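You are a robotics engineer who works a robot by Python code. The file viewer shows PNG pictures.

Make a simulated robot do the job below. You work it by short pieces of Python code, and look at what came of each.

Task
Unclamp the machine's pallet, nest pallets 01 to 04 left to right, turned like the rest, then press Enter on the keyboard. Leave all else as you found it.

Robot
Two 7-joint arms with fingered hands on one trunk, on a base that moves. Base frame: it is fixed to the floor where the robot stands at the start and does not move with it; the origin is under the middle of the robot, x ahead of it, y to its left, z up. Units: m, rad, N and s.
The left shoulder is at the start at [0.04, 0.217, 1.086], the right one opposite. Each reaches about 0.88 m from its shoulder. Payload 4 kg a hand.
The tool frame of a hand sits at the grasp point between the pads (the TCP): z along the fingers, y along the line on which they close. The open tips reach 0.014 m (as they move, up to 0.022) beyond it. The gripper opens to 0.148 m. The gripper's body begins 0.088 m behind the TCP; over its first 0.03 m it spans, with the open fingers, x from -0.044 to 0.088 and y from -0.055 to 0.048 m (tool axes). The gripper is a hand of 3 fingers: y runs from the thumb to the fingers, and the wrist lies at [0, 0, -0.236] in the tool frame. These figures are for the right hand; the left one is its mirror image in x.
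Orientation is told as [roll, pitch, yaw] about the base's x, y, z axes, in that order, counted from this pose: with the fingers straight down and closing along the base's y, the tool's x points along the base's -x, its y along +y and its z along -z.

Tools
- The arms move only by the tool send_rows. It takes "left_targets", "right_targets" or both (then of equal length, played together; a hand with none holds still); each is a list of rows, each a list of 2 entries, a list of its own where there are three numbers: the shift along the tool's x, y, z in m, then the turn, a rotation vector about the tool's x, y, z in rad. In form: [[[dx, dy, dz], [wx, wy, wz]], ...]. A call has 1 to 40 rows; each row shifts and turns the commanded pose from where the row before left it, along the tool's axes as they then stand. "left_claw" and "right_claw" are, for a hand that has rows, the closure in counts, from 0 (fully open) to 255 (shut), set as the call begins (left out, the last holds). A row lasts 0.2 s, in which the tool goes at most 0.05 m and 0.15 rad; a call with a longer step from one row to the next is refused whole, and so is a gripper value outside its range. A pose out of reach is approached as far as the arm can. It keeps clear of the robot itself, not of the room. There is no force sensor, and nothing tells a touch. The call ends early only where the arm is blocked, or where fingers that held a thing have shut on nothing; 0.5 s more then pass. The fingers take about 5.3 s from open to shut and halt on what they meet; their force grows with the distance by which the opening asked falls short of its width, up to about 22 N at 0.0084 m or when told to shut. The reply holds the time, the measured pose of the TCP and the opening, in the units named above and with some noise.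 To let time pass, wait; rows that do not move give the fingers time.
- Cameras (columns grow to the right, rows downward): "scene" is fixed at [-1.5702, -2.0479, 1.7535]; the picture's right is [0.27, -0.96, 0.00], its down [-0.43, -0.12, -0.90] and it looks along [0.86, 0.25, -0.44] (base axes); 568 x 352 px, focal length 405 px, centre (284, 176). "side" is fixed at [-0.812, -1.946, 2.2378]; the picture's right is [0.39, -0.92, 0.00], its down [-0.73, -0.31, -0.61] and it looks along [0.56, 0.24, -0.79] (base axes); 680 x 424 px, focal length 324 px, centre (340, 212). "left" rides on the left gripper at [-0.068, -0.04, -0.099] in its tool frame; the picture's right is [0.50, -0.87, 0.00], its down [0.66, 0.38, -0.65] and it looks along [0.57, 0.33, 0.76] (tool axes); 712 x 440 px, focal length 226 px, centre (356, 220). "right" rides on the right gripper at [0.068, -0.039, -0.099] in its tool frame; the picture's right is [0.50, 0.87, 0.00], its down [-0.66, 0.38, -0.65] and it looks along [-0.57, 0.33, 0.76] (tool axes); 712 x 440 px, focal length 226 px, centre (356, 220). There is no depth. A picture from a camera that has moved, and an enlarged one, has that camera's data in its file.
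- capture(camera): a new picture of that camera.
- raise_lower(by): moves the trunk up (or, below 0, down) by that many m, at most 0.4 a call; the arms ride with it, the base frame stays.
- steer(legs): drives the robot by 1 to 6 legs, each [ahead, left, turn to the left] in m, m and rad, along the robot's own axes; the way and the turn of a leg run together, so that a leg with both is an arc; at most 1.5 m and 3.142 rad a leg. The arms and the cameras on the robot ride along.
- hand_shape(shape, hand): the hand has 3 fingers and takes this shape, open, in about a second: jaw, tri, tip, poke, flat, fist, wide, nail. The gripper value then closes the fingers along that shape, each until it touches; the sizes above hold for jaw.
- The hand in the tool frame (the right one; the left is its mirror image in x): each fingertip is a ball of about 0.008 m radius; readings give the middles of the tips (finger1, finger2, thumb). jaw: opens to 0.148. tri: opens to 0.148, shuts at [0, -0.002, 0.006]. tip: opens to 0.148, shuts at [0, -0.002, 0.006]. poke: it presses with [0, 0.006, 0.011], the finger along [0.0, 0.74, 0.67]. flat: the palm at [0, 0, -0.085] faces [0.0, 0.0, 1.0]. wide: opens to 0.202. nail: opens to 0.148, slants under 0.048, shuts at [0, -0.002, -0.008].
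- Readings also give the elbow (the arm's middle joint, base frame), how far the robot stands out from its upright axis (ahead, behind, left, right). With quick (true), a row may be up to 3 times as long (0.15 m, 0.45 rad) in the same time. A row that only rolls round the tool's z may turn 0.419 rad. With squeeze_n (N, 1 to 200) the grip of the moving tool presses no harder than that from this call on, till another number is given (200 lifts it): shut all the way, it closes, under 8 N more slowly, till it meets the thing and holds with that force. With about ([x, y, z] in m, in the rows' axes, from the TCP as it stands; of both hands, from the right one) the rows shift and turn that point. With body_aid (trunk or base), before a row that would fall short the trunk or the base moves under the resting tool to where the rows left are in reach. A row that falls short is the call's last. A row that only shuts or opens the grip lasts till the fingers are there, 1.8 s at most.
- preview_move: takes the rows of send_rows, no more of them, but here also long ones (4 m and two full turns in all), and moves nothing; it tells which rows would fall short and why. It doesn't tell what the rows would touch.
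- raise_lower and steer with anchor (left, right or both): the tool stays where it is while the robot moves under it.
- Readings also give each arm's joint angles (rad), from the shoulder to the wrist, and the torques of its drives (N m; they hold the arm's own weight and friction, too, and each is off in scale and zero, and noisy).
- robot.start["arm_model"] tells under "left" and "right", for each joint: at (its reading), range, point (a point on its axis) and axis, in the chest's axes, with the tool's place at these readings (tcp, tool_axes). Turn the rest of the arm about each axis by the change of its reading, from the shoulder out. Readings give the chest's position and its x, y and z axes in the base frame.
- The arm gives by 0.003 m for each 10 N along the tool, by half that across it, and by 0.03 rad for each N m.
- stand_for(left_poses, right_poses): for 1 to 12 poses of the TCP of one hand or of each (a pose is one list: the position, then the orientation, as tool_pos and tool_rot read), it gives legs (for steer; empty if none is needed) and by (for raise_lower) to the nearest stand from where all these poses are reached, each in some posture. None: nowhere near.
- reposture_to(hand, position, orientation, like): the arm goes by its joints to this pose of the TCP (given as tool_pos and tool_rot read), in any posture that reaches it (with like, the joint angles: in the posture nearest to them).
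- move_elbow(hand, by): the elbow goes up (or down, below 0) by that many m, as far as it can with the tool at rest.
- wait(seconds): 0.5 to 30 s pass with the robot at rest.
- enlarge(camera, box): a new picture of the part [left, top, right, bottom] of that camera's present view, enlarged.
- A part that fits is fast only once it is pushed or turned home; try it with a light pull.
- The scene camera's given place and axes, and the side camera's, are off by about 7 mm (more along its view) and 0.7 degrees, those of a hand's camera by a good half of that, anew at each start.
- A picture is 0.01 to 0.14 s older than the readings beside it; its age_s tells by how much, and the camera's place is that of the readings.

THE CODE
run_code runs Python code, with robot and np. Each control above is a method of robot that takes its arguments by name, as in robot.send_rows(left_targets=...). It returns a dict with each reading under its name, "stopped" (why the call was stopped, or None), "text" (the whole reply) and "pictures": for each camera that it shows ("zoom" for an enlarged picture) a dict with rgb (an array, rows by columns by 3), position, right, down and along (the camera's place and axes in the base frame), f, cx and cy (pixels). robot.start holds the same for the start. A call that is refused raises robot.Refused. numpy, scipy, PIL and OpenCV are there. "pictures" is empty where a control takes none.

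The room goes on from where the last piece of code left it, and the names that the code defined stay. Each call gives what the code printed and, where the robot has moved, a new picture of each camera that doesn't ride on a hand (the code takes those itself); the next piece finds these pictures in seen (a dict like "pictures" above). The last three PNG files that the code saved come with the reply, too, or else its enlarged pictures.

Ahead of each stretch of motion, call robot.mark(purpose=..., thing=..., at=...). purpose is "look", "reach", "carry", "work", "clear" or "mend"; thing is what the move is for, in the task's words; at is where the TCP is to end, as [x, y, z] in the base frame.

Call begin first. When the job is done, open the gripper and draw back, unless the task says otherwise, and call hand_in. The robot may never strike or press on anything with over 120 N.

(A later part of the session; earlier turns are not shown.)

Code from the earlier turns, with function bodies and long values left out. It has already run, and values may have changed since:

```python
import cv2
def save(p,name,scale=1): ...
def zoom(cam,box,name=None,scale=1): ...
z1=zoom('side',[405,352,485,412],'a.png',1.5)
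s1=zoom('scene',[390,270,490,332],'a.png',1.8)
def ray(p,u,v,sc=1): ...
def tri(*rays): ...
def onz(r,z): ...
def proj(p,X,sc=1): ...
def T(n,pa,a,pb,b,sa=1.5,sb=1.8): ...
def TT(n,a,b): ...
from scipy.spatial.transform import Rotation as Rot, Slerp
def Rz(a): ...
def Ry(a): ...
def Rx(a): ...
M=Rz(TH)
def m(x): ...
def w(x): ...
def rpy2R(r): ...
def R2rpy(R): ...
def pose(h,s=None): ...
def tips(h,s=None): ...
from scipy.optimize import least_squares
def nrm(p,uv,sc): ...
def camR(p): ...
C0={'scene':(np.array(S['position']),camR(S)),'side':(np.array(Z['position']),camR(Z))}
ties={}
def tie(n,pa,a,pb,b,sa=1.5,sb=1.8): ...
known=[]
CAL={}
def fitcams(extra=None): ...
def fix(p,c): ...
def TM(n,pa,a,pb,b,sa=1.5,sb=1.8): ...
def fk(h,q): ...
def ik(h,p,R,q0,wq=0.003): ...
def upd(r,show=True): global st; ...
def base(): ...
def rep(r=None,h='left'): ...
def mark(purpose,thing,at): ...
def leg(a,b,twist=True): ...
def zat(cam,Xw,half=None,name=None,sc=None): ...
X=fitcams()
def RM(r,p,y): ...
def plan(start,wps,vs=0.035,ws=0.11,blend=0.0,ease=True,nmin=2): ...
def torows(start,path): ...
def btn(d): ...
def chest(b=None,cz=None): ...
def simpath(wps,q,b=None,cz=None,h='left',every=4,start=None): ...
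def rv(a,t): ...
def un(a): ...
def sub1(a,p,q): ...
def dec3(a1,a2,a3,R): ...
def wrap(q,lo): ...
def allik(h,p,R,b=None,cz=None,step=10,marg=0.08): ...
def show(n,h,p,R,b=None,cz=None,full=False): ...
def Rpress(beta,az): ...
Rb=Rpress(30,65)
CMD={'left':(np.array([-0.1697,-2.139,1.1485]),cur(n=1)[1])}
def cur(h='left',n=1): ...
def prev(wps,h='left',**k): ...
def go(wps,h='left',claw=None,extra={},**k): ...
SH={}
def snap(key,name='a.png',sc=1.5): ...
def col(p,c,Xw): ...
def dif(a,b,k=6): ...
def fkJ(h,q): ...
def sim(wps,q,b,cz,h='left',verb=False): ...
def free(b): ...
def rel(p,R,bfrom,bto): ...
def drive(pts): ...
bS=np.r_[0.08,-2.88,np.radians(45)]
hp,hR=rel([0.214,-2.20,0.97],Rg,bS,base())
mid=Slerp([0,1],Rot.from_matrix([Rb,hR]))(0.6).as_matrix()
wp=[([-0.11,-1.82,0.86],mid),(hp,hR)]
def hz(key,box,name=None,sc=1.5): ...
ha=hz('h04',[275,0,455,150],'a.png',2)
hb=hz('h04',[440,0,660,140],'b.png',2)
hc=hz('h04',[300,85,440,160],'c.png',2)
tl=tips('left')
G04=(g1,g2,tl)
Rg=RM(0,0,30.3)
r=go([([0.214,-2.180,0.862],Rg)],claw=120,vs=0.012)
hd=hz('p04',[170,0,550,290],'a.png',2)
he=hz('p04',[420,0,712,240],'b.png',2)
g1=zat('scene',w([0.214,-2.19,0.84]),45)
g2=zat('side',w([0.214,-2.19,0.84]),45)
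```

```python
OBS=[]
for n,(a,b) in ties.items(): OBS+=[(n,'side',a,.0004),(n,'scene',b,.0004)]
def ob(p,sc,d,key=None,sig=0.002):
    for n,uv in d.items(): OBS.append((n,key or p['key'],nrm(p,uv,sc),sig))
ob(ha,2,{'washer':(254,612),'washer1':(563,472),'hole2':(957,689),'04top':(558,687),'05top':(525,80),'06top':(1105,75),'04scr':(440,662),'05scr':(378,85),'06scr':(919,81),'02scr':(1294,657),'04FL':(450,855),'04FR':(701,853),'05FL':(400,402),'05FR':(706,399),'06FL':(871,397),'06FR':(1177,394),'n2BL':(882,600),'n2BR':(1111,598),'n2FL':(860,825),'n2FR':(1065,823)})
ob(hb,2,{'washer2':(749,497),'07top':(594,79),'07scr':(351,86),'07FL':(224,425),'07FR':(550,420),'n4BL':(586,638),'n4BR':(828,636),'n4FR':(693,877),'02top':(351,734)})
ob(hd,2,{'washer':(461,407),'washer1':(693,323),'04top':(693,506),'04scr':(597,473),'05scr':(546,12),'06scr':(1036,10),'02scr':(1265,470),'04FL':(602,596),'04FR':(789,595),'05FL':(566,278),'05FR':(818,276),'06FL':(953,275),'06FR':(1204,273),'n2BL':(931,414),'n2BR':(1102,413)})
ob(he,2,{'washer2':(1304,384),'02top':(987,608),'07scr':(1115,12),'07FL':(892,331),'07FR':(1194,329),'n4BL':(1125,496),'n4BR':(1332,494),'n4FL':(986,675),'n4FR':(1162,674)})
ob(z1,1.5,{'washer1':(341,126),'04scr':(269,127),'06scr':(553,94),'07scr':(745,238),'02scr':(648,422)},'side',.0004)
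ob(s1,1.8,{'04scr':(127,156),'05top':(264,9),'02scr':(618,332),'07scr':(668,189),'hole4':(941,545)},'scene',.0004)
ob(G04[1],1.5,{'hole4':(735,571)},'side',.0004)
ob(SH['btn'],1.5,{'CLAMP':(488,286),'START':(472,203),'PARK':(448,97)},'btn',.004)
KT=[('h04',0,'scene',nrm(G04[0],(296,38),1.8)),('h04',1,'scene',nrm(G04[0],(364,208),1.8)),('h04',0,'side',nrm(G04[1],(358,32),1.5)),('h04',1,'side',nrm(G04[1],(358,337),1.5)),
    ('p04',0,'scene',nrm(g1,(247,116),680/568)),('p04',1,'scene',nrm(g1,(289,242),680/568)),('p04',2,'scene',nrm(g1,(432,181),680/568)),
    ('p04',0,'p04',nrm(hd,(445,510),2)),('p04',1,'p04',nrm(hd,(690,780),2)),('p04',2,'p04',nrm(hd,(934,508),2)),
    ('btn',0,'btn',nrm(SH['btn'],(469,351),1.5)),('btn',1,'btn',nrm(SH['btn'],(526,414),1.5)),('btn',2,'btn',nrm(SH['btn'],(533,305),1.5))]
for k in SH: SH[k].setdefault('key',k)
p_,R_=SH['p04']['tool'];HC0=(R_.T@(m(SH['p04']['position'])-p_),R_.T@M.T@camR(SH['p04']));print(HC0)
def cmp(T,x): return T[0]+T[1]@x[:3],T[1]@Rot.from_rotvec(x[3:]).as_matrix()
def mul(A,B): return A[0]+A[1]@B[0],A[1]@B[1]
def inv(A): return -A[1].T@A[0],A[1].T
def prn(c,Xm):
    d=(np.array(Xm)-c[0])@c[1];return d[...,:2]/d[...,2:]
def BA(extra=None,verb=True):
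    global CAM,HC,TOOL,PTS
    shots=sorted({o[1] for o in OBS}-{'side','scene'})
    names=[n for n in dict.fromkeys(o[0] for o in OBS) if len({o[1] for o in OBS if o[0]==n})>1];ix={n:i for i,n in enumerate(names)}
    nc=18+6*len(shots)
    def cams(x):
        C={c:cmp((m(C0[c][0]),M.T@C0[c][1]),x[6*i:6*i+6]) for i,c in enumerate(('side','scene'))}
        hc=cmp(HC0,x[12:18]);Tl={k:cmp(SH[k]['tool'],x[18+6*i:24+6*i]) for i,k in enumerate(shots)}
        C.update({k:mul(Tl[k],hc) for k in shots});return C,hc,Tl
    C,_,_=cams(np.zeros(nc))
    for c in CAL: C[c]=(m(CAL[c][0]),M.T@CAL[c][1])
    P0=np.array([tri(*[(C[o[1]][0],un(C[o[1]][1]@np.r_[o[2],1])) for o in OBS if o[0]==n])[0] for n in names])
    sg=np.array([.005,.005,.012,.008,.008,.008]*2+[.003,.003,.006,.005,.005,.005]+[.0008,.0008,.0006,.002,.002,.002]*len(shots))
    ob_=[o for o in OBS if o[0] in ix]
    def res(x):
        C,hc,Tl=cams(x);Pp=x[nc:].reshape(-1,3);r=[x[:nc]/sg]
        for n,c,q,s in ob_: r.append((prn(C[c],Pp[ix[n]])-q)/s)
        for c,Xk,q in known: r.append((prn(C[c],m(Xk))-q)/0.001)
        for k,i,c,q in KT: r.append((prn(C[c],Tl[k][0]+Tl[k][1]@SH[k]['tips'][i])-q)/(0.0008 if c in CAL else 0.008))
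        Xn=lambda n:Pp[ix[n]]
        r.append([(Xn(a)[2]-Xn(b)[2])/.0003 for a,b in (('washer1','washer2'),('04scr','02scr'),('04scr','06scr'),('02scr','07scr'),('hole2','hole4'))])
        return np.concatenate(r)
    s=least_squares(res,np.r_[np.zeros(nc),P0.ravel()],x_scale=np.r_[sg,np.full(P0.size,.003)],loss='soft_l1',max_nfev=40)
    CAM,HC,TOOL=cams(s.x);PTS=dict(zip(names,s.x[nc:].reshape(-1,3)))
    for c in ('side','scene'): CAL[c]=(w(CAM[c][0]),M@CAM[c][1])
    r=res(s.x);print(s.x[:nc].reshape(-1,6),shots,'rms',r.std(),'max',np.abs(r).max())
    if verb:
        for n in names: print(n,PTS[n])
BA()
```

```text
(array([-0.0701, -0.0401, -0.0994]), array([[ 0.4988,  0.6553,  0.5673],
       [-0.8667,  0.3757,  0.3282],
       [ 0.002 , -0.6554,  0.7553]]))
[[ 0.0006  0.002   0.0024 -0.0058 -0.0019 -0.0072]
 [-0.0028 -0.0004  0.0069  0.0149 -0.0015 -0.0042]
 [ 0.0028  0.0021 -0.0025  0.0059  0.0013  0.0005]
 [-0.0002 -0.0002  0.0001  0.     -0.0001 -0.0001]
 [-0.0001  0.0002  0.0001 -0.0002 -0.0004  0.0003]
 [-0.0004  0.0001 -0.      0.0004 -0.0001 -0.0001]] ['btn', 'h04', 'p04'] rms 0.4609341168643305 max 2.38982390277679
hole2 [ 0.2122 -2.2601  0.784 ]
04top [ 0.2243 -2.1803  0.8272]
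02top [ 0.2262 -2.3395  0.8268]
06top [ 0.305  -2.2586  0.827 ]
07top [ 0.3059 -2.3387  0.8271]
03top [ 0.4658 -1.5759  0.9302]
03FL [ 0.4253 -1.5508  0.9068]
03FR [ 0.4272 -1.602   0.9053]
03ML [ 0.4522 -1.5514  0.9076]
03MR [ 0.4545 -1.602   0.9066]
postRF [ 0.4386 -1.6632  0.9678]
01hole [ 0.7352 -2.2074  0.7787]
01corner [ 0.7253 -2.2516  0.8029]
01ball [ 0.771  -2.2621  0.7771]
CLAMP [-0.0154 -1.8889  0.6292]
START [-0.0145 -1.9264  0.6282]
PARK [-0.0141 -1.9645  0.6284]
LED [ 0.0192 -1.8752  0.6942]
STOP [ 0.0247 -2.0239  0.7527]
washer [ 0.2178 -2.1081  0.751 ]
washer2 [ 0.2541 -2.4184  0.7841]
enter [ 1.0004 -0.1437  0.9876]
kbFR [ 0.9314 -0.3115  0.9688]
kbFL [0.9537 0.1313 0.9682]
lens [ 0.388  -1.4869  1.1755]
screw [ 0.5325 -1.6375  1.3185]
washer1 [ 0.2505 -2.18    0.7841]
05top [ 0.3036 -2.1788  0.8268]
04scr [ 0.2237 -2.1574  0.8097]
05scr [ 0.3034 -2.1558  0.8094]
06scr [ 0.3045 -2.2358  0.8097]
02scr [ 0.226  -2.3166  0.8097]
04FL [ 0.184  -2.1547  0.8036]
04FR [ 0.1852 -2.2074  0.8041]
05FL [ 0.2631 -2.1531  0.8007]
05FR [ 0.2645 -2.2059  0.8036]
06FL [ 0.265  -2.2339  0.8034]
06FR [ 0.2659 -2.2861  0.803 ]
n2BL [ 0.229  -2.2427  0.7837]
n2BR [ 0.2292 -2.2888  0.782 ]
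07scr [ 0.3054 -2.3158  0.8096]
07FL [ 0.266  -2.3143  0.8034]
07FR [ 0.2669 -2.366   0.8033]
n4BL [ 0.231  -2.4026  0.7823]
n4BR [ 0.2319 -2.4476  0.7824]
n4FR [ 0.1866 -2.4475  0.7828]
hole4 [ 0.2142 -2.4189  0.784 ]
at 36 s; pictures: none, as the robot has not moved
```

```python
YW=0.7
NEST={i:np.array([0.2122,-2.2601,0.8035])+(i-2)*np.array([0.001,-0.0796,0]) for i in (1,2,3,4)}
Rn=Rz(np.radians(YW));Rg=RM(0,0,30+YW)
def blend(h='left',k=0.5):
    c=cur(h);p,R=CMD[h];CMD[h]=(p+k*(c[0]-p),Rot.from_rotvec(k*Rot.from_matrix(c[1]@R.T).as_rotvec()).as_matrix()@R)
blend()
def grip(c,n=1,**k):
    r=upd(robot.send_rows(left_targets=[[[0,0,0],[0,0,0]]]*n,left_claw=int(c),**k));t=np.array(r['left_fingertips']);print('  radii',np.hypot(t[:,0],t[:,1]),'tau',r['left_joint torques']);return r
gp=NEST[1]+[-0.001,0,0]
mark('reach','pallet 04',gp)
r=go([(gp+[0,0,0.035],Rg),(gp,Rg)],vs=0.012,blend=1)
snap('g04a',None);h_a=hz('g04a',[230,120,480,290],'a.png',1.5)
r=grip(255,2)
snap('g04b',None);h_b=hz('g04b',[230,120,480,290],'b.png',1.5)
g1=zat('scene',w(NEST[1]),30,'c.png')
```

```text
t 37.4 stopped None | base [ 0.0864 -2.8712] 45.12 chest z 1.0856
  tcp [ 0.2099 -2.1793  0.8035] rpy(m) [-0.17  0.06 30.51] gap 0.0778 elbow [-0.0217 -2.3284  1.1056]
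  q [1.688, 0.806, -1.967, 1.189, -1.836, 1.562, -1.944] tips [[-0.0398, 0.0232, 0.0067], [0.0411, 0.0227, 0.0062], [-0.0001, -0.0476, 0.0063]]
  meas-cmd mm [-0.3  1.2 -0. ] deg [-0.18 -0.04 -0.19] tau [19.68, -1.62, 4.7, -0.72, 0.05, -0.08, -0.06]
t 39.5 stopped None | base [ 0.0863 -2.8713] 45.12 chest z 1.0856
  tcp [ 0.2083 -2.1792  0.8028] rpy(m) [-0.17  0.06 30.51] gap 0.0565 elbow [-0.0231 -2.3279  1.1091]
  q [1.688, 0.808, -1.967, 1.189, -1.836, 1.562, -1.946] tips [[-0.0271, 0.0194, 0.0059], [0.0239, 0.0146, 0.0043], [0.0007, -0.0379, 0.0051]]
  radii [0.0333 0.028  0.0379] tau [21.9, -3.16, 6.22, -0.26, 0.32, -0.38, -0.04]
at 40 s; pictures: scene, side, a.png, b.png, c.png
```

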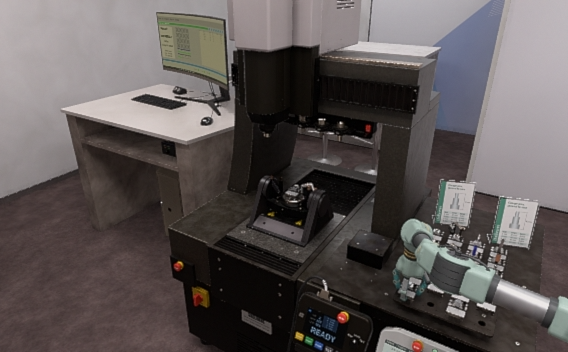

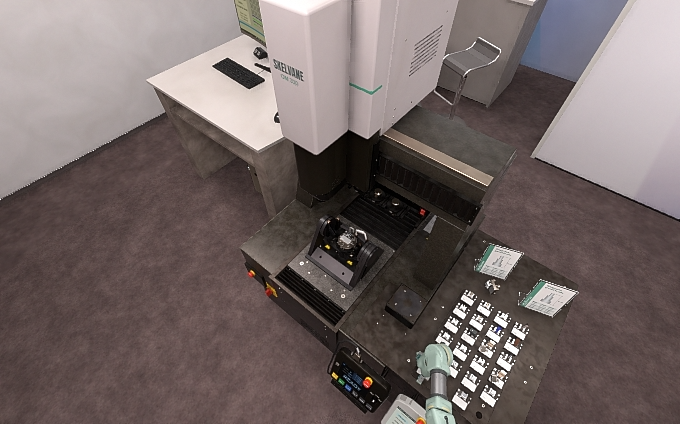

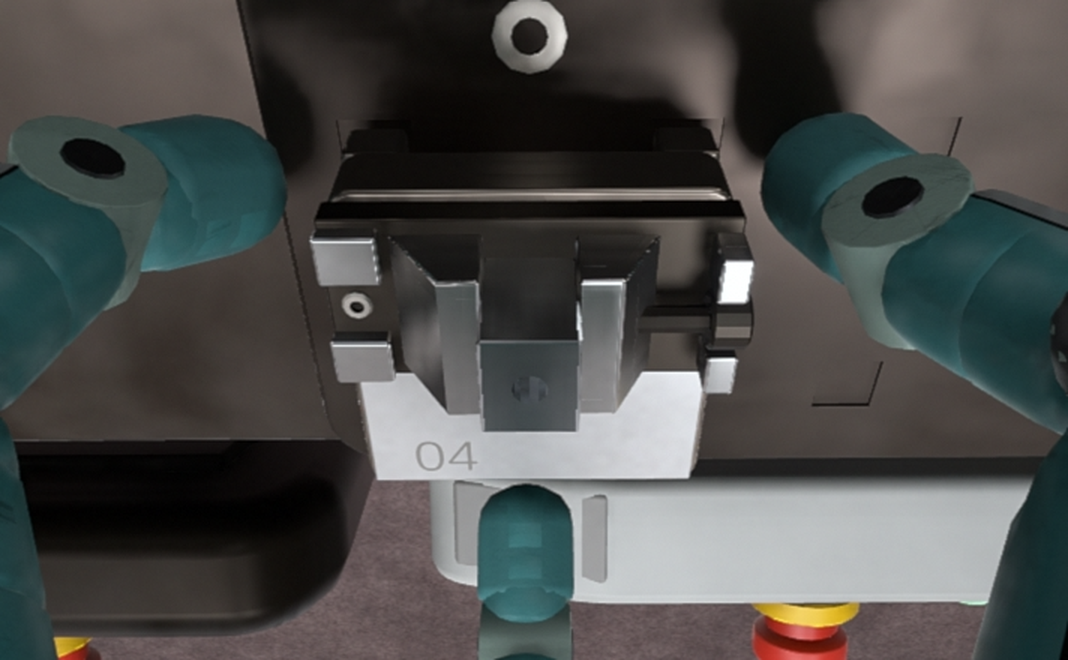

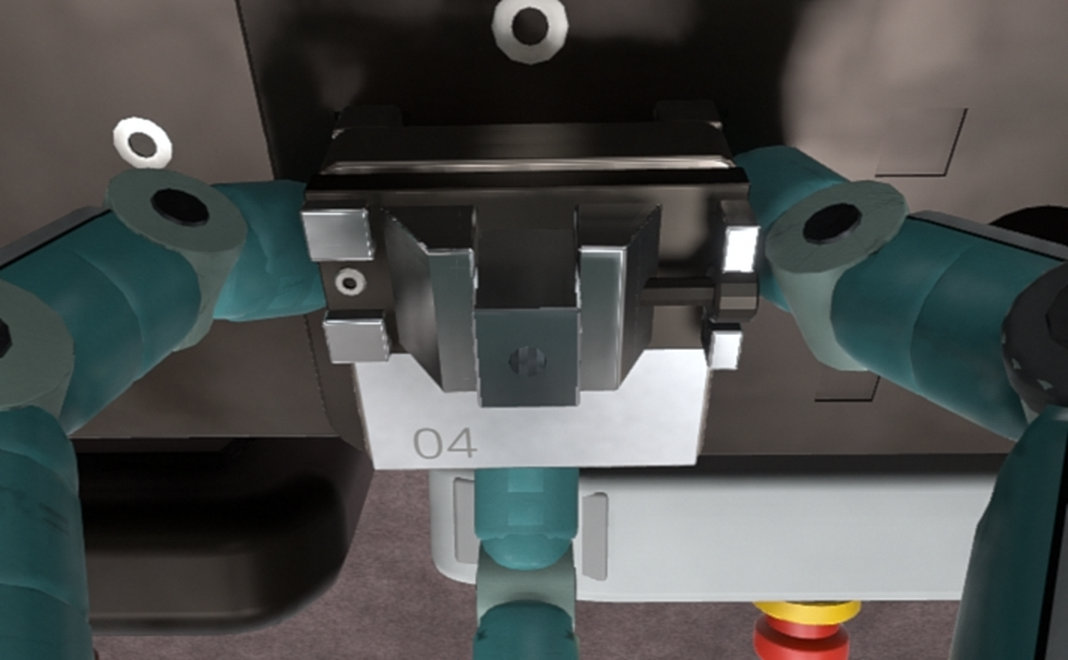

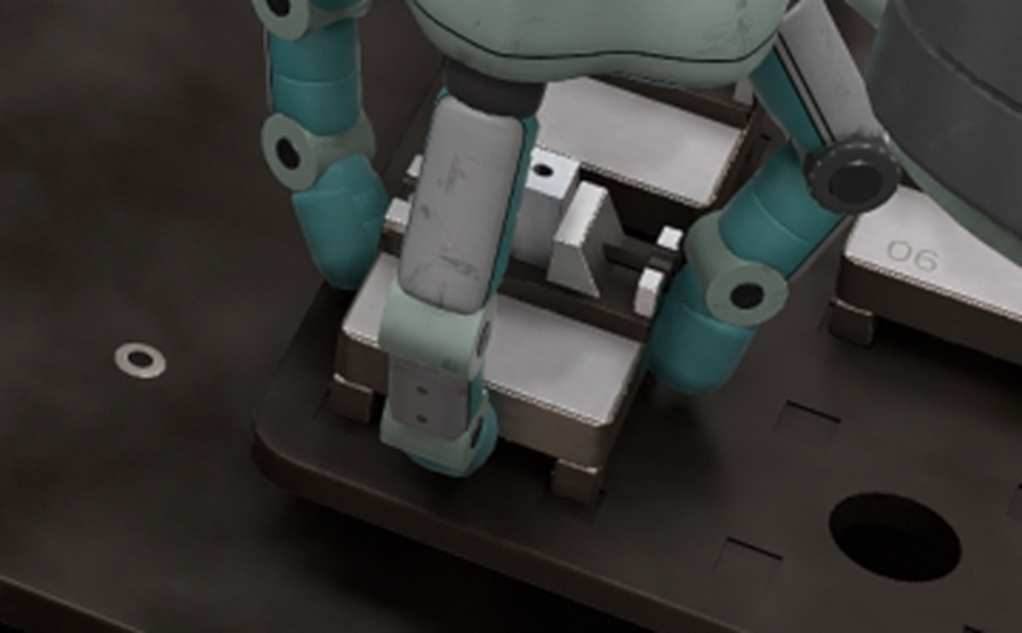

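```python
def hcam(p): return mul(TOOL.get(p['key'],p['tool']),HC)
def rayc(c,q): return c[0],un(c[1]@np.r_[q,1])
def pnp(T0,obs,prior=None):
    def res(x):
        Tt=cmp(T0,x);r=[(prn(c,Tt[0]+Tt[1]@np.array(P))-q)/s for P,c,q,s in obs]
        if prior is not None: r.append(x/np.array(prior))
        return np.concatenate(r)
    s=least_squares(res,np.zeros(6),x_scale=[.001]*3+[.02]*3,loss='soft_l1')
    cov=np.linalg.pinv(s.jac.T@s.jac);sd=np.sqrt(np.diag(cov))
    print('  pnp rms %.2f max %.2f'%(res(s.x).std(),np.abs(res(s.x)).max()),'sd mm',(sd[:3]*1000).round(1),'deg',np.degrees(sd[3:]).round(1))
    return cmp(T0,s.x)
def refine_tool(p,sc,d):
    def res(x):
        c=mul(cmp(p['tool'],x),HC)
        return np.concatenate([(prn(c,PTS[n])-nrm(p,uv,sc))/0.002 for n,uv in d.items()]+[x/np.array([.001,.001,.0007,.002,.002,.002])])
    s=least_squares(res,np.zeros(6),x_scale=.001,loss='soft_l1');TOOL[p['key']]=cmp(p['tool'],s.x);print('  tool refined',(TOOL[p['key']][0]-p['tool'][0])*1000,np.degrees(s.x[3:]),'rms %.2f'%res(s.x).std())
def showT(n,Tt): print(n,Tt[0],np.degrees(Rot.from_matrix(Tt[1]).as_euler('xyz')).round(2))
refine_tool(h_a,1.5,{'washer1':(529,35),'04top':(529,388),'04scr':(356,306),'04FL':(377,479),'04FR':(690,478)})
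T04=(NEST[1],Rn)
MOD={}
F={'wBL':((481,341),(336,317)),'wBR':((578,340),(449,315)),'wFL':((482,432),(345,457)),'wFR':((577,431),(455,457)),'lb':((343,260),(180,263)),'lf':((361,361),(197,424)),'rb':((736,281),(641,277)),'rf':((720,376),(637,426)),'top':((529,388),(396,387)),'scr':((356,306),(191,341)),'FL':((377,479),(210,676)),'FR':((690,478),(639,673)),'jLB':((436,282),(287,262)),'jRB':((622,280),(503,259))}
for n,(a,b) in F.items():
    x,e=tri(rayc(hcam(h_a),nrm(h_a,a,1.5)),rayc(hcam(hc),nrm(hc,b,2)));MOD[n]=Rn.T@(x-NEST[1]);print(n,(MOD[n]*1000).round(1),e)
refine_tool(h_b,1.5,{'washer1':(529,26),'washer':(143,144),'n2BL':(948,175)})
d={'wBL':(476,310),'wBR':(577,308),'wFL':(480,407),'wFR':(578,406),'lb':(337,234),'lf':(355,341),'rb':(740,249),'rf':(724,349),'top':(527,360),'scr':(349,282),'FL':(374,469),'FR':(695,464),'jLB':(428,251),'jRB':(625,247)}
Tp=pnp(T04,[(MOD[n],hcam(h_b),nrm(h_b,uv,1.5),.002) for n,uv in d.items()]+[(MOD[n],CAM['scene'],nrm(g1,uv,1.8),.0004) for n,uv in {'top':(542,170),'FL':(343,328),'FR':(605,425)}.items()])
showT('pallet',Tp);print(NEST[1])
```

```text
tool refined [ 1.0406  0.2433 -0.5158] [ 0.0064 -0.0069  0.0052] rms 0.46
wBL [19.5  5.5 22.8] [0.0001, 0.0001]
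wBR [19.6 -5.7 22.8] [0.0001, 0.0001]
wFL [ 6.3  5.7 23.8] [0.0002, 0.0002]
wFR [ 6.2 -5.9 23.6] [0.0, 0.0]
lb [21.  23.2  8. ] [0.0002, 0.0002]
lf [ 4.8 23.   8.1] [0.0002, 0.0002]
rb [ 20.5 -25.3  12.3] [0.0, 0.0]
rf [  6.  -25.1  12.9] [0.0001, 0.0001]
top [13.  -0.1 23.4] [0.0001, 0.0001]
scr [12.9 23.   6.5] [0.0001, 0.0001]
FL [-26.6  25.7   0.5] [0.0001, 0.0001]
FR [-26.2 -26.3   0.9] [0.0001, 0.0001]
jLB [22.9 10.9 15.8] [0.0, 0.0]
jRB [ 23.1 -11.   15.7] [0.0001, 0.0001]
  tool refined [ 0.9565  0.3759 -0.9789] [ 0.0054 -0.0013  0.0512] rms 0.59
  pnp rms 0.49 max 1.23 sd mm [0.2 0.1 0.2] deg [0.3 0.3 0.2]
pallet [ 0.2141 -2.1801  0.8035] [0.28 1.01 1.3 ]
[ 0.2112 -2.1805  0.8035]
at 40 s; pictures: none, as the robot has not moved
```

```python
INH=mul(inv(TOOL['g04b']),Tp);showT('in hand',INH)
mark('carry','pallet 04 to the fourth nest',NEST[4])
r=go([(CMD['left'][0]+[-0.001,0,0.045],Rg)],vs=0.01)
snap('g04c',None);h_c=hz('g04c',[230,120,480,290],'b.png',1.5)
g1=zat('scene',w(NEST[1]+[0,0,.03]),35,'c.png')
```

```text
in hand [-0.0036 -0.0036 -0.0017] [-179.53   -1.05 -150.85]
t 41.4 stopped None | base [ 0.0864 -2.8712] 45.12 chest z 1.0856
  tcp [ 0.2085 -2.1815  0.8488] rpy(m) [-0.17  0.06 30.51] gap 0.0552 elbow [-0.0272 -2.3273  1.1326]
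  q [1.785, 0.815, -1.983, 1.215, -1.841, 1.655, -1.977] tips [[-0.0296, 0.017, 0.0052], [0.0197, 0.0118, 0.0034], [0.0, -0.0393, 0.0046]]
  meas-cmd mm [-0.7 -1.   0.3] deg [-0.18 -0.04 -0.19] tau [22.35, -3.21, 6.29, -0.99, 0.11, 0.07, -0.06]
at 41 s; pictures: scene, side, b.png, c.png
```

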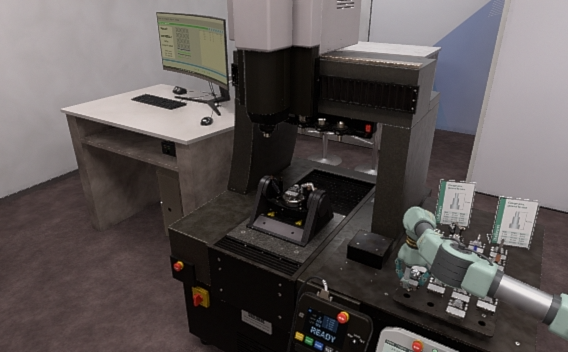

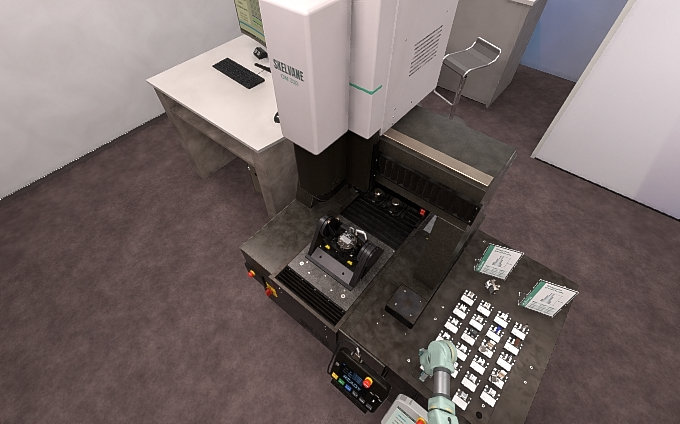

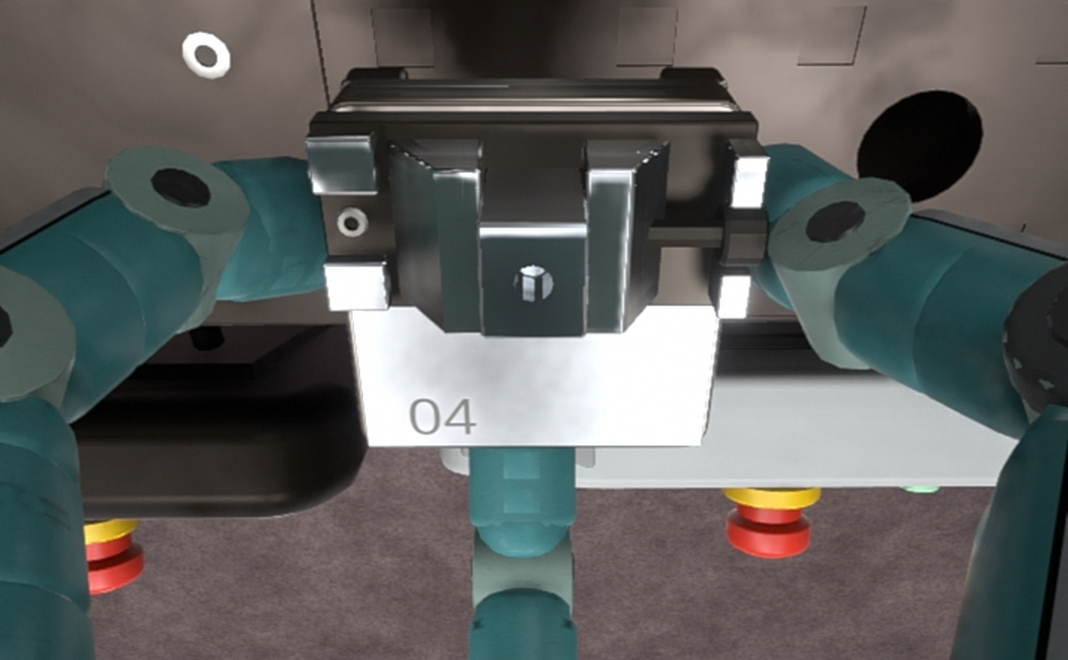

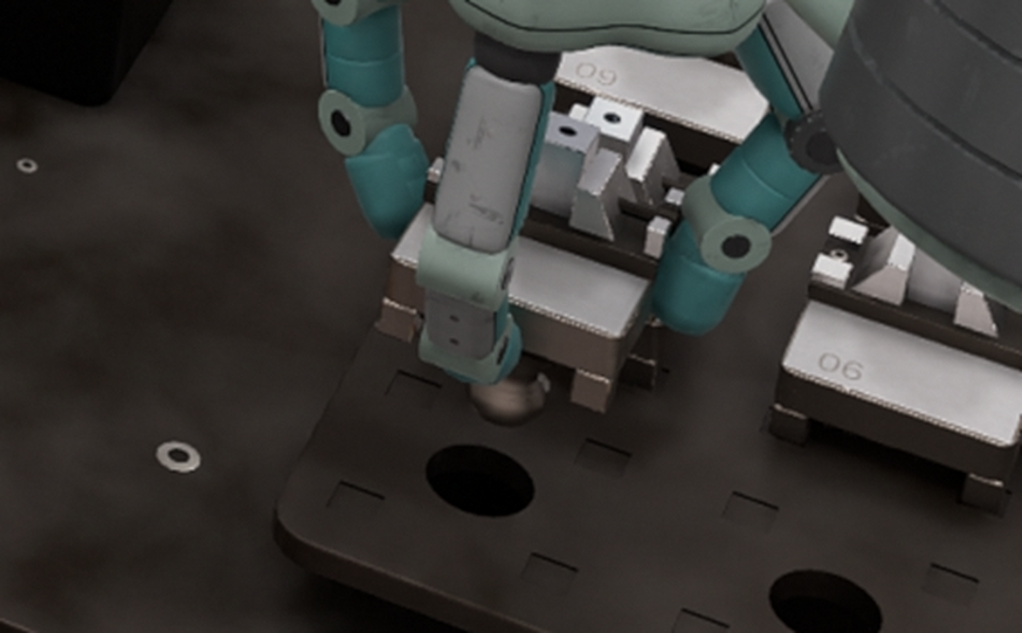

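```python
def inhand(p,sc,d,more=[]):
    global INH
    Tt=TOOL.get(p['key'],p['tool'])
    Tp=pnp(mul(Tt,INH),[(MOD[n],hcam(p),nrm(p,uv,sc),.002) for n,uv in d.items()]+[(MOD[n],CAM[c],nrm(g,uv,s),.0006) for g,c,s,dd in more for n,uv in dd.items()])
    INH=mul(inv(Tt),Tp);showT('pallet',Tp);showT('in hand',INH)
    print('tips in pallet frame mm',((SH[p['key']]['tips']-INH[0])@INH[1]*1000).round(1).tolist())
    return Tp
d={'wBL':(480,224),'wBR':(586,224),'wFL':(484,336),'wFR':(584,337),'lb':(341,165),'lf':(357,286),'rb':(749,181),'rf':(733,296),'top':(533,283),'scr':(351,222),'FL':(369,446),'FR':(702,445),'jLB':(432,170),'jRB':(634,172)}
Tp=inhand(h_c,1.5,d,[(g1,'scene',1.8,{'top':(568,131),'FL':(392,255),'FR':(619,337)})])
```

```text
pnp rms 0.71 max 1.85 sd mm [0.2 0.1 0.3] deg [0.3 0.3 0.2]
pallet [ 0.2191 -2.1832  0.8487] [-0.07  7.57  0.38]
in hand [-0.0082 -0.0069  0.0001] [-179.89   -7.61 -149.9 ]
tips in pallet frame mm [[7.2, 31.4, -4.3], [-32.8, 2.1, -7.7], [9.7, -32.2, -3.2]]
at 41 s; pictures: none, as the robot has not moved
```

```python
def tp(pos,R=None): return mul((np.array(pos,float),Rn if R is None else R),inv(INH))
up=lambda h:np.array([0,0,h])
blend()
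r=go([tp(NEST[1]+[0,-0.03,0.10]),tp(NEST[4]+[0,0,0.10]),tp(NEST[4]+up(0.042))],vs=0.025,blend=1.0)
snap('g04d',None);h_d=hz('g04d',[230,100,480,270],'b.png',1.5)
g1=zat('scene',w(NEST[4]+[0,0,.02]),35,'c.png');g2=zat('side',w(NEST[4]+[0,0,.02]),35,'a.png')
```

```text
t 45.1 stopped None | base [ 0.0864 -2.8712] 45.12 chest z 1.0858
  tcp [ 0.203  -2.418   0.8428] rpy(m) [-3.61 -6.65 30.97] gap 0.055 elbow [-0.0901 -2.3302  1.1269]
  q [1.787, 0.984, -1.876, 2.241, -2.068, 1.524, -1.016] tips [[-0.0293, 0.0173, 0.0055], [0.021, 0.011, 0.0045], [0.0, -0.0393, 0.0046]]
  meas-cmd mm [-0.7 -0.4 -1.4] deg [ 0.33  0.05 -0.03] tau [15.94, -1.78, 6.69, 0.64, -0.09, -0.2, -0.03]
at 45 s; pictures: scene, side, b.png, c.png, a.png
```

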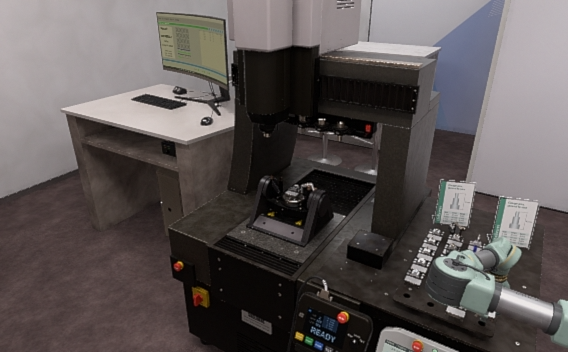

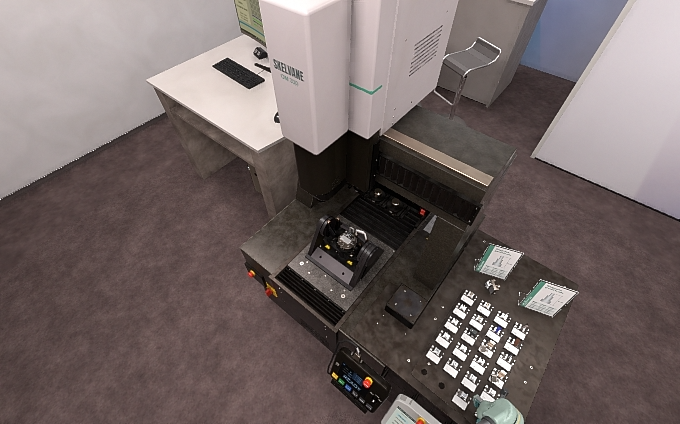

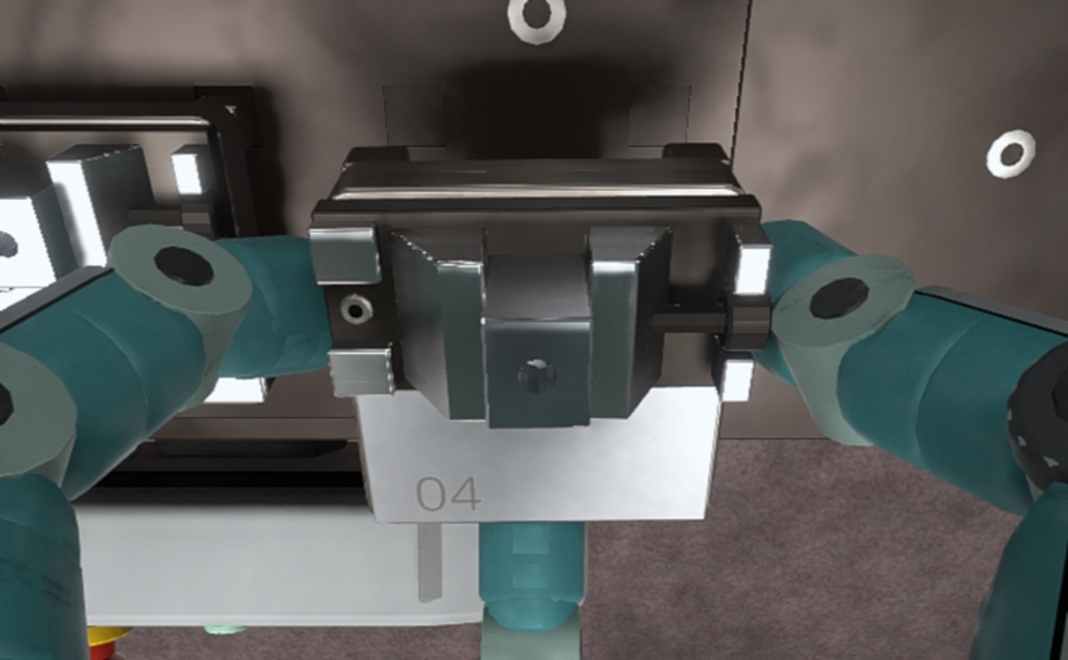

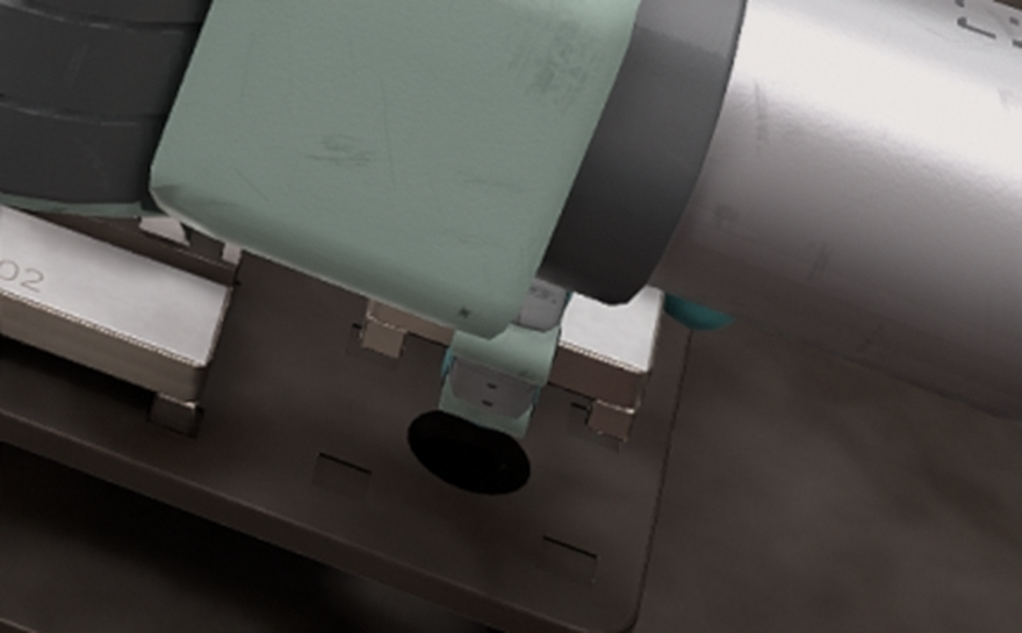

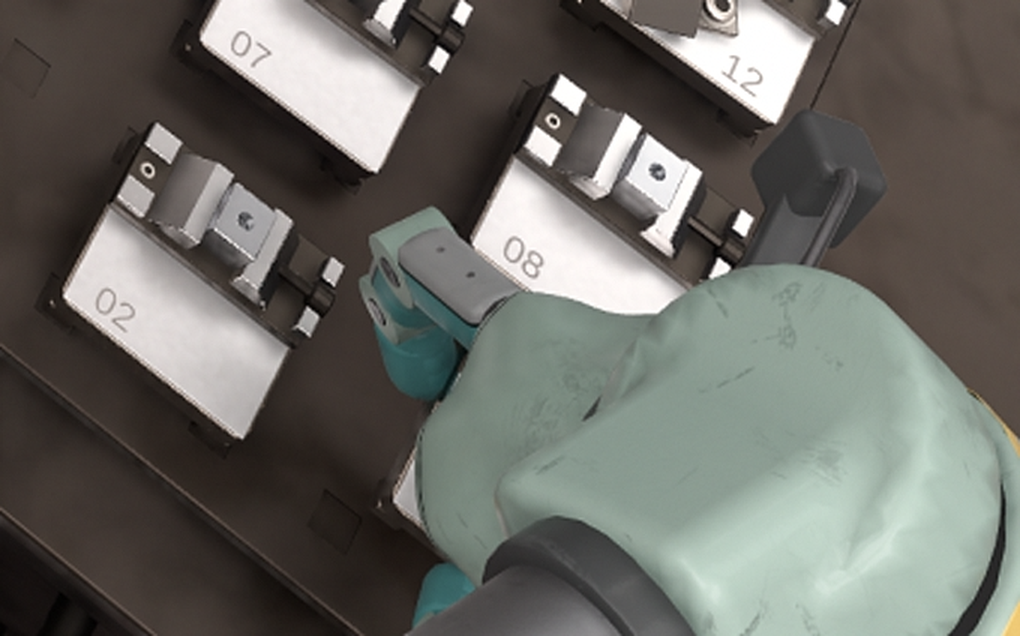

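```python
def addnests():
    for i in NEST:
        for n,(a,b) in dict(oL=(28.6,28.6),oR=(28.6,-28.6),mL=(17.2,28.6),mR=(17.2,-28.6),iL=(17.2,17.2),iR=(17.2,-17.2),tL=(28.6,17.2),tR=(28.6,-17.2),fL=(-28.6,28.6),fR=(-28.6,-28.6),c=(0,0)).items(): PTS[f'N{i}{n}']=NEST[i]+Rn@[a/1000,b/1000,-0.0197]
addnests()
refine_tool(h_d,1.5,{'washer2':(536,11),'N4oL':(384,86),'N4oR':(690,85),'N3oR':(252,86),'02top':(5,244)})
d={'wBL':(485,318),'wBR':(591,317),'wFL':(489,428),'wFR':(588,426),'lb':(344,256),'lf':(361,373),'rb':(753,270),'rf':(737,380),'top':(537,375),'scr':(356,309),'FL':(377,522),'FR':(706,518),'jLB':(437,262),'jRB':(639,261)}
Tp=inhand(h_d,1.5,d,[(g1,'scene',1.8,{'FR':(645,368)}),(g2,'side',1.5,{'FL':(394,496)})]);print(NEST[4])
```

```text
tool refined [2.0784 0.4182 0.2075] [ 0.0218 -0.0243  0.0022] rms 1.39
  pnp rms 0.89 max 2.43 sd mm [0.2 0.1 0.3] deg [0.3 0.3 0.2]
pallet [ 0.215  -2.4199  0.8441] [ 0.43 -2.62  1.21]
in hand [-0.0074 -0.0071  0.0002] [-179.71   -4.96 -150.45]
tips in pallet frame mm [[7.4, 32.0, -4.8], [-33.2, 1.7, -7.2], [9.8, -31.7, -3.4]]
[ 0.2142 -2.4193  0.8035]
at 45 s; pictures: none, as the robot has not moved
```

```python
def sync(key,k=0.8):
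    c=TOOL[key];p,R=CMD['left'];CMD['left']=(p+k*(c[0]-p),Rot.from_rotvec(k*Rot.from_matrix(c[1]@R.T).as_rotvec()).as_matrix()@R)
sync('g04d')
r=go([tp(NEST[4]+up(0.030)),tp(NEST[4]+up(0.007))],vs=0.01,ws=0.04)
snap('g04e',None);h_e=hz('g04e',[230,100,480,270],'b.png',1.5)
g1=zat('scene',w(NEST[4]+[0,0,.02]),35,'c.png');g2=zat('side',w(NEST[4]+[0,0,.02]),35,'a.png')
```

```text
t 46.7 stopped None | base [ 0.0864 -2.8712] 45.12 chest z 1.0858
  tcp [ 0.2031 -2.4164  0.8104] rpy(m) [-2.46 -4.47 30.39] gap 0.0552 elbow [-0.074  -2.3288  1.1131]
  q [1.721, 0.949, -1.911, 2.204, -2.115, 1.501, -1.007] tips [[-0.0293, 0.0173, 0.0055], [0.0207, 0.0116, 0.0052], [0.0, -0.0393, 0.0046]]
  meas-cmd mm [-1.2  0.5  0.6] deg [ 0.35 -0.13  0.06] tau [14.48, -1.9, 5.56, 0.14, -0.33, -0.1, 0.05]
at 47 s; pictures: scene, side, b.png, c.png, a.png
```

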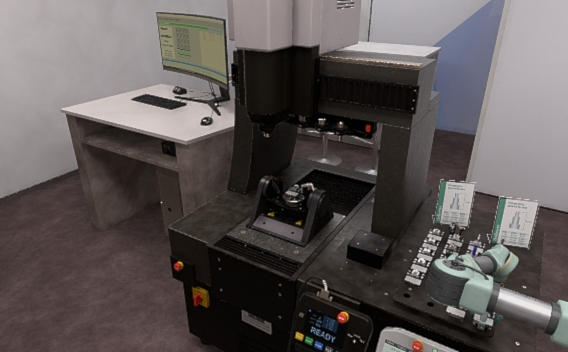

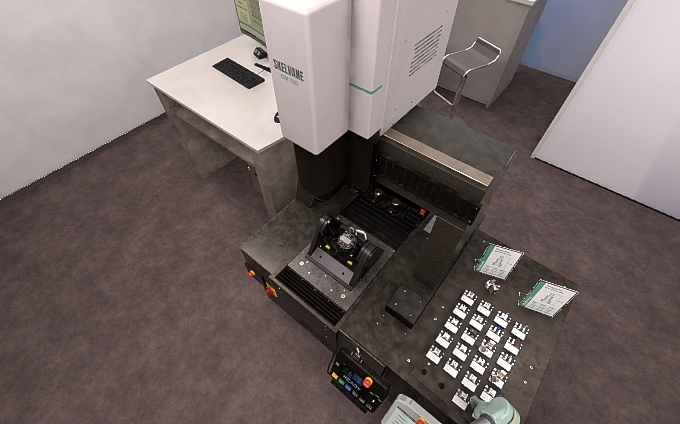

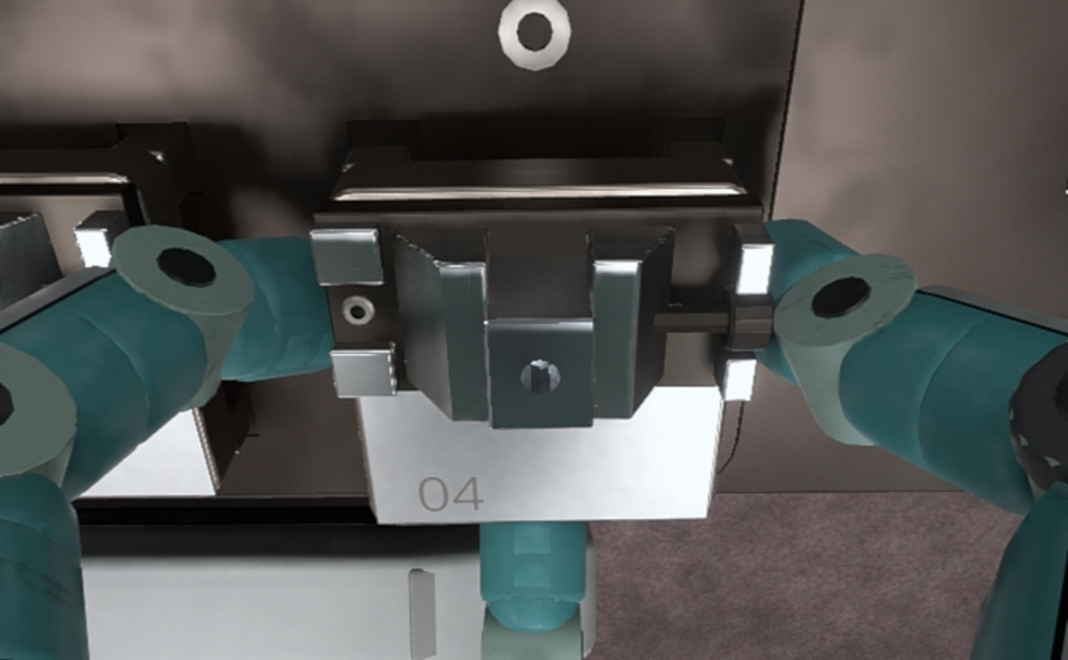

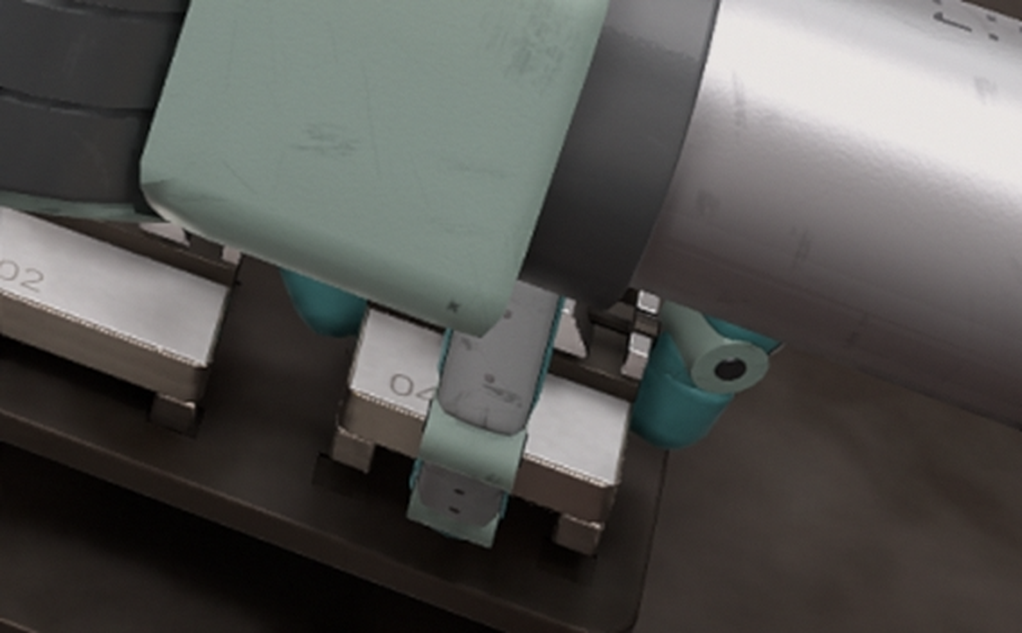

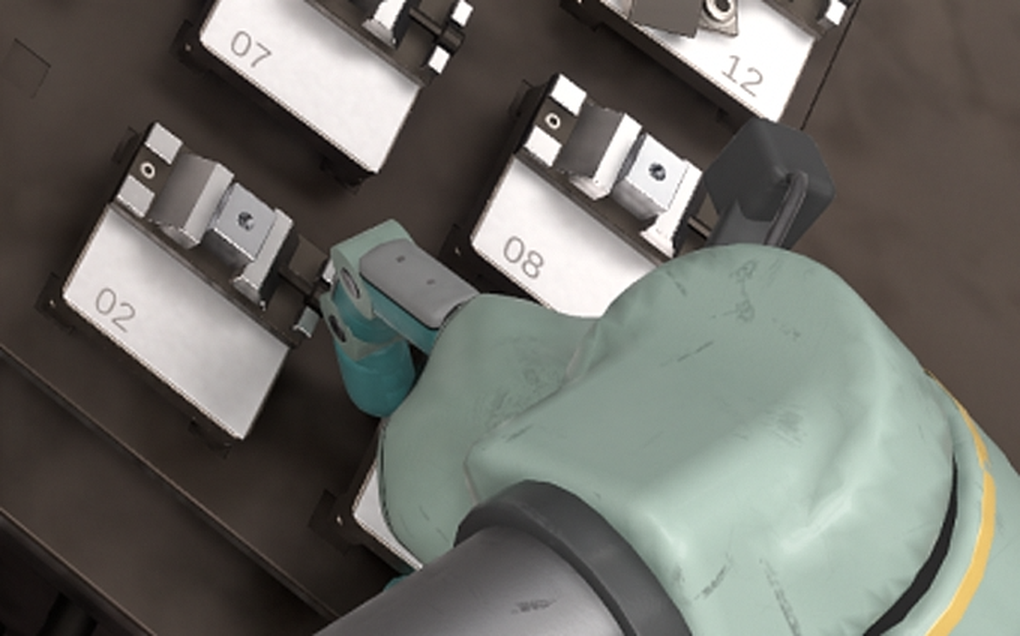

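```python
refine_tool(h_e,1.5,{'washer2':(534,32),'N4oL':(348,122),'N4oR':(723,119),'N3oR':(187,123)})
d={'wBL':(488,320),'wBR':(594,318),'wFL':(492,429),'wFR':(591,427),'lb':(346,257),'lf':(363,374),'rb':(756,269),'rf':(740,380),'top':(540,376),'scr':(358,310),'FL':(379,523),'FR':(707,517),'jLB':(439,263),'jRB':(642,261)}
Tp=inhand(h_e,1.5,d,[(g1,'scene',1.8,{'FR':(611,486),'FL':(349,389)}),(g2,'side',1.5,{'FL':(355,507)})]);print(NEST[4])
```

```text
tool refined [ 2.2969 -0.7069 -0.1042] [0.0268 0.0085 0.0202] rms 1.69
  pnp rms 0.88 max 2.59 sd mm [0.2 0.1 0.3] deg [0.3 0.3 0.2]
pallet [ 0.2153 -2.4198  0.8109] [ 0.63 -0.38  0.84]
in hand [-0.0073 -0.0073  0.0003] [-179.4    -4.73 -150.57]
tips in pallet frame mm [[7.5, 32.2, -5.0], [-33.1, 2.6, -7.7], [9.7, -31.5, -3.2]]
[ 0.2142 -2.4193  0.8035]
at 47 s; pictures: none, as the robot has not moved
```

```python
gq=zat('scene',w([0.214,-2.19,0.84]),45)
def joint(az,uh,us):
    er=np.array([np.cos(az),np.sin(az),0]);et=np.array([-np.sin(az),np.cos(az),0]);s=np.sign(et@HC[0]);Tt=TOOL['p04']
    def res(x):
        c=er*x[0]+[0,0,x[1]]
        return np.r_[(prn(HC,c+s*et*x[2])-nrm(hd,uh,2))/.003,(prn(CAM['scene'],Tt[0]+Tt[1]@(c-s*et*x[2]))-nrm(gq,us,680/568))/.0005]
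    o=least_squares(res,[.05,-.01,.007]);print(o.x,o.fun)
joint(np.radians(150),(351,487),(220,77));joint(np.radians(150),(180,611),(223,8));joint(np.radians(-90),(977,518),(453,154))
sync('g04e',0.7)
r=go([tp(NEST[4]+up(-0.0012))],vs=0.004,ease=False)
snap('g04f',None);h_f=hz('g04f',[200,100,450,270],'b.png',1.5)
g1=zat('scene',w(NEST[4]+[0,0,.02]),35,'c.png')
```

```text
[ 0.0592 -0.0114  0.008 ] [ 0.0438 -0.4159  0.89   -0.4703]
[ 0.0631 -0.0467  0.0097] [-0.1879  0.4202 -0.8534  1.3344]
[ 0.0532 -0.0134  0.0071] [-0.0342  0.0701  0.1452  0.0947]
t 47.6 stopped None | base [ 0.0864 -2.8712] 45.12 chest z 1.0858
  tcp [ 0.204  -2.4177  0.8036] rpy(m) [-2.81 -4.07 30.28] gap 0.0551 elbow [-0.0767 -2.3285  1.104 ]
  q [1.703, 0.949, -1.915, 2.194, -2.115, 1.487, -1.014] tips [[-0.0293, 0.0173, 0.0055], [0.0207, 0.0116, 0.0052], [0.0, -0.0393, 0.0046]]
  meas-cmd mm [-0.3 -1.1  1.9] deg [ 0.16 -0.19  0.03] tau [15.28, -0.8, 5.06, -0.16, -0.52, 0.03, 0.05]
at 48 s; pictures: scene, side, b.png, c.png
```

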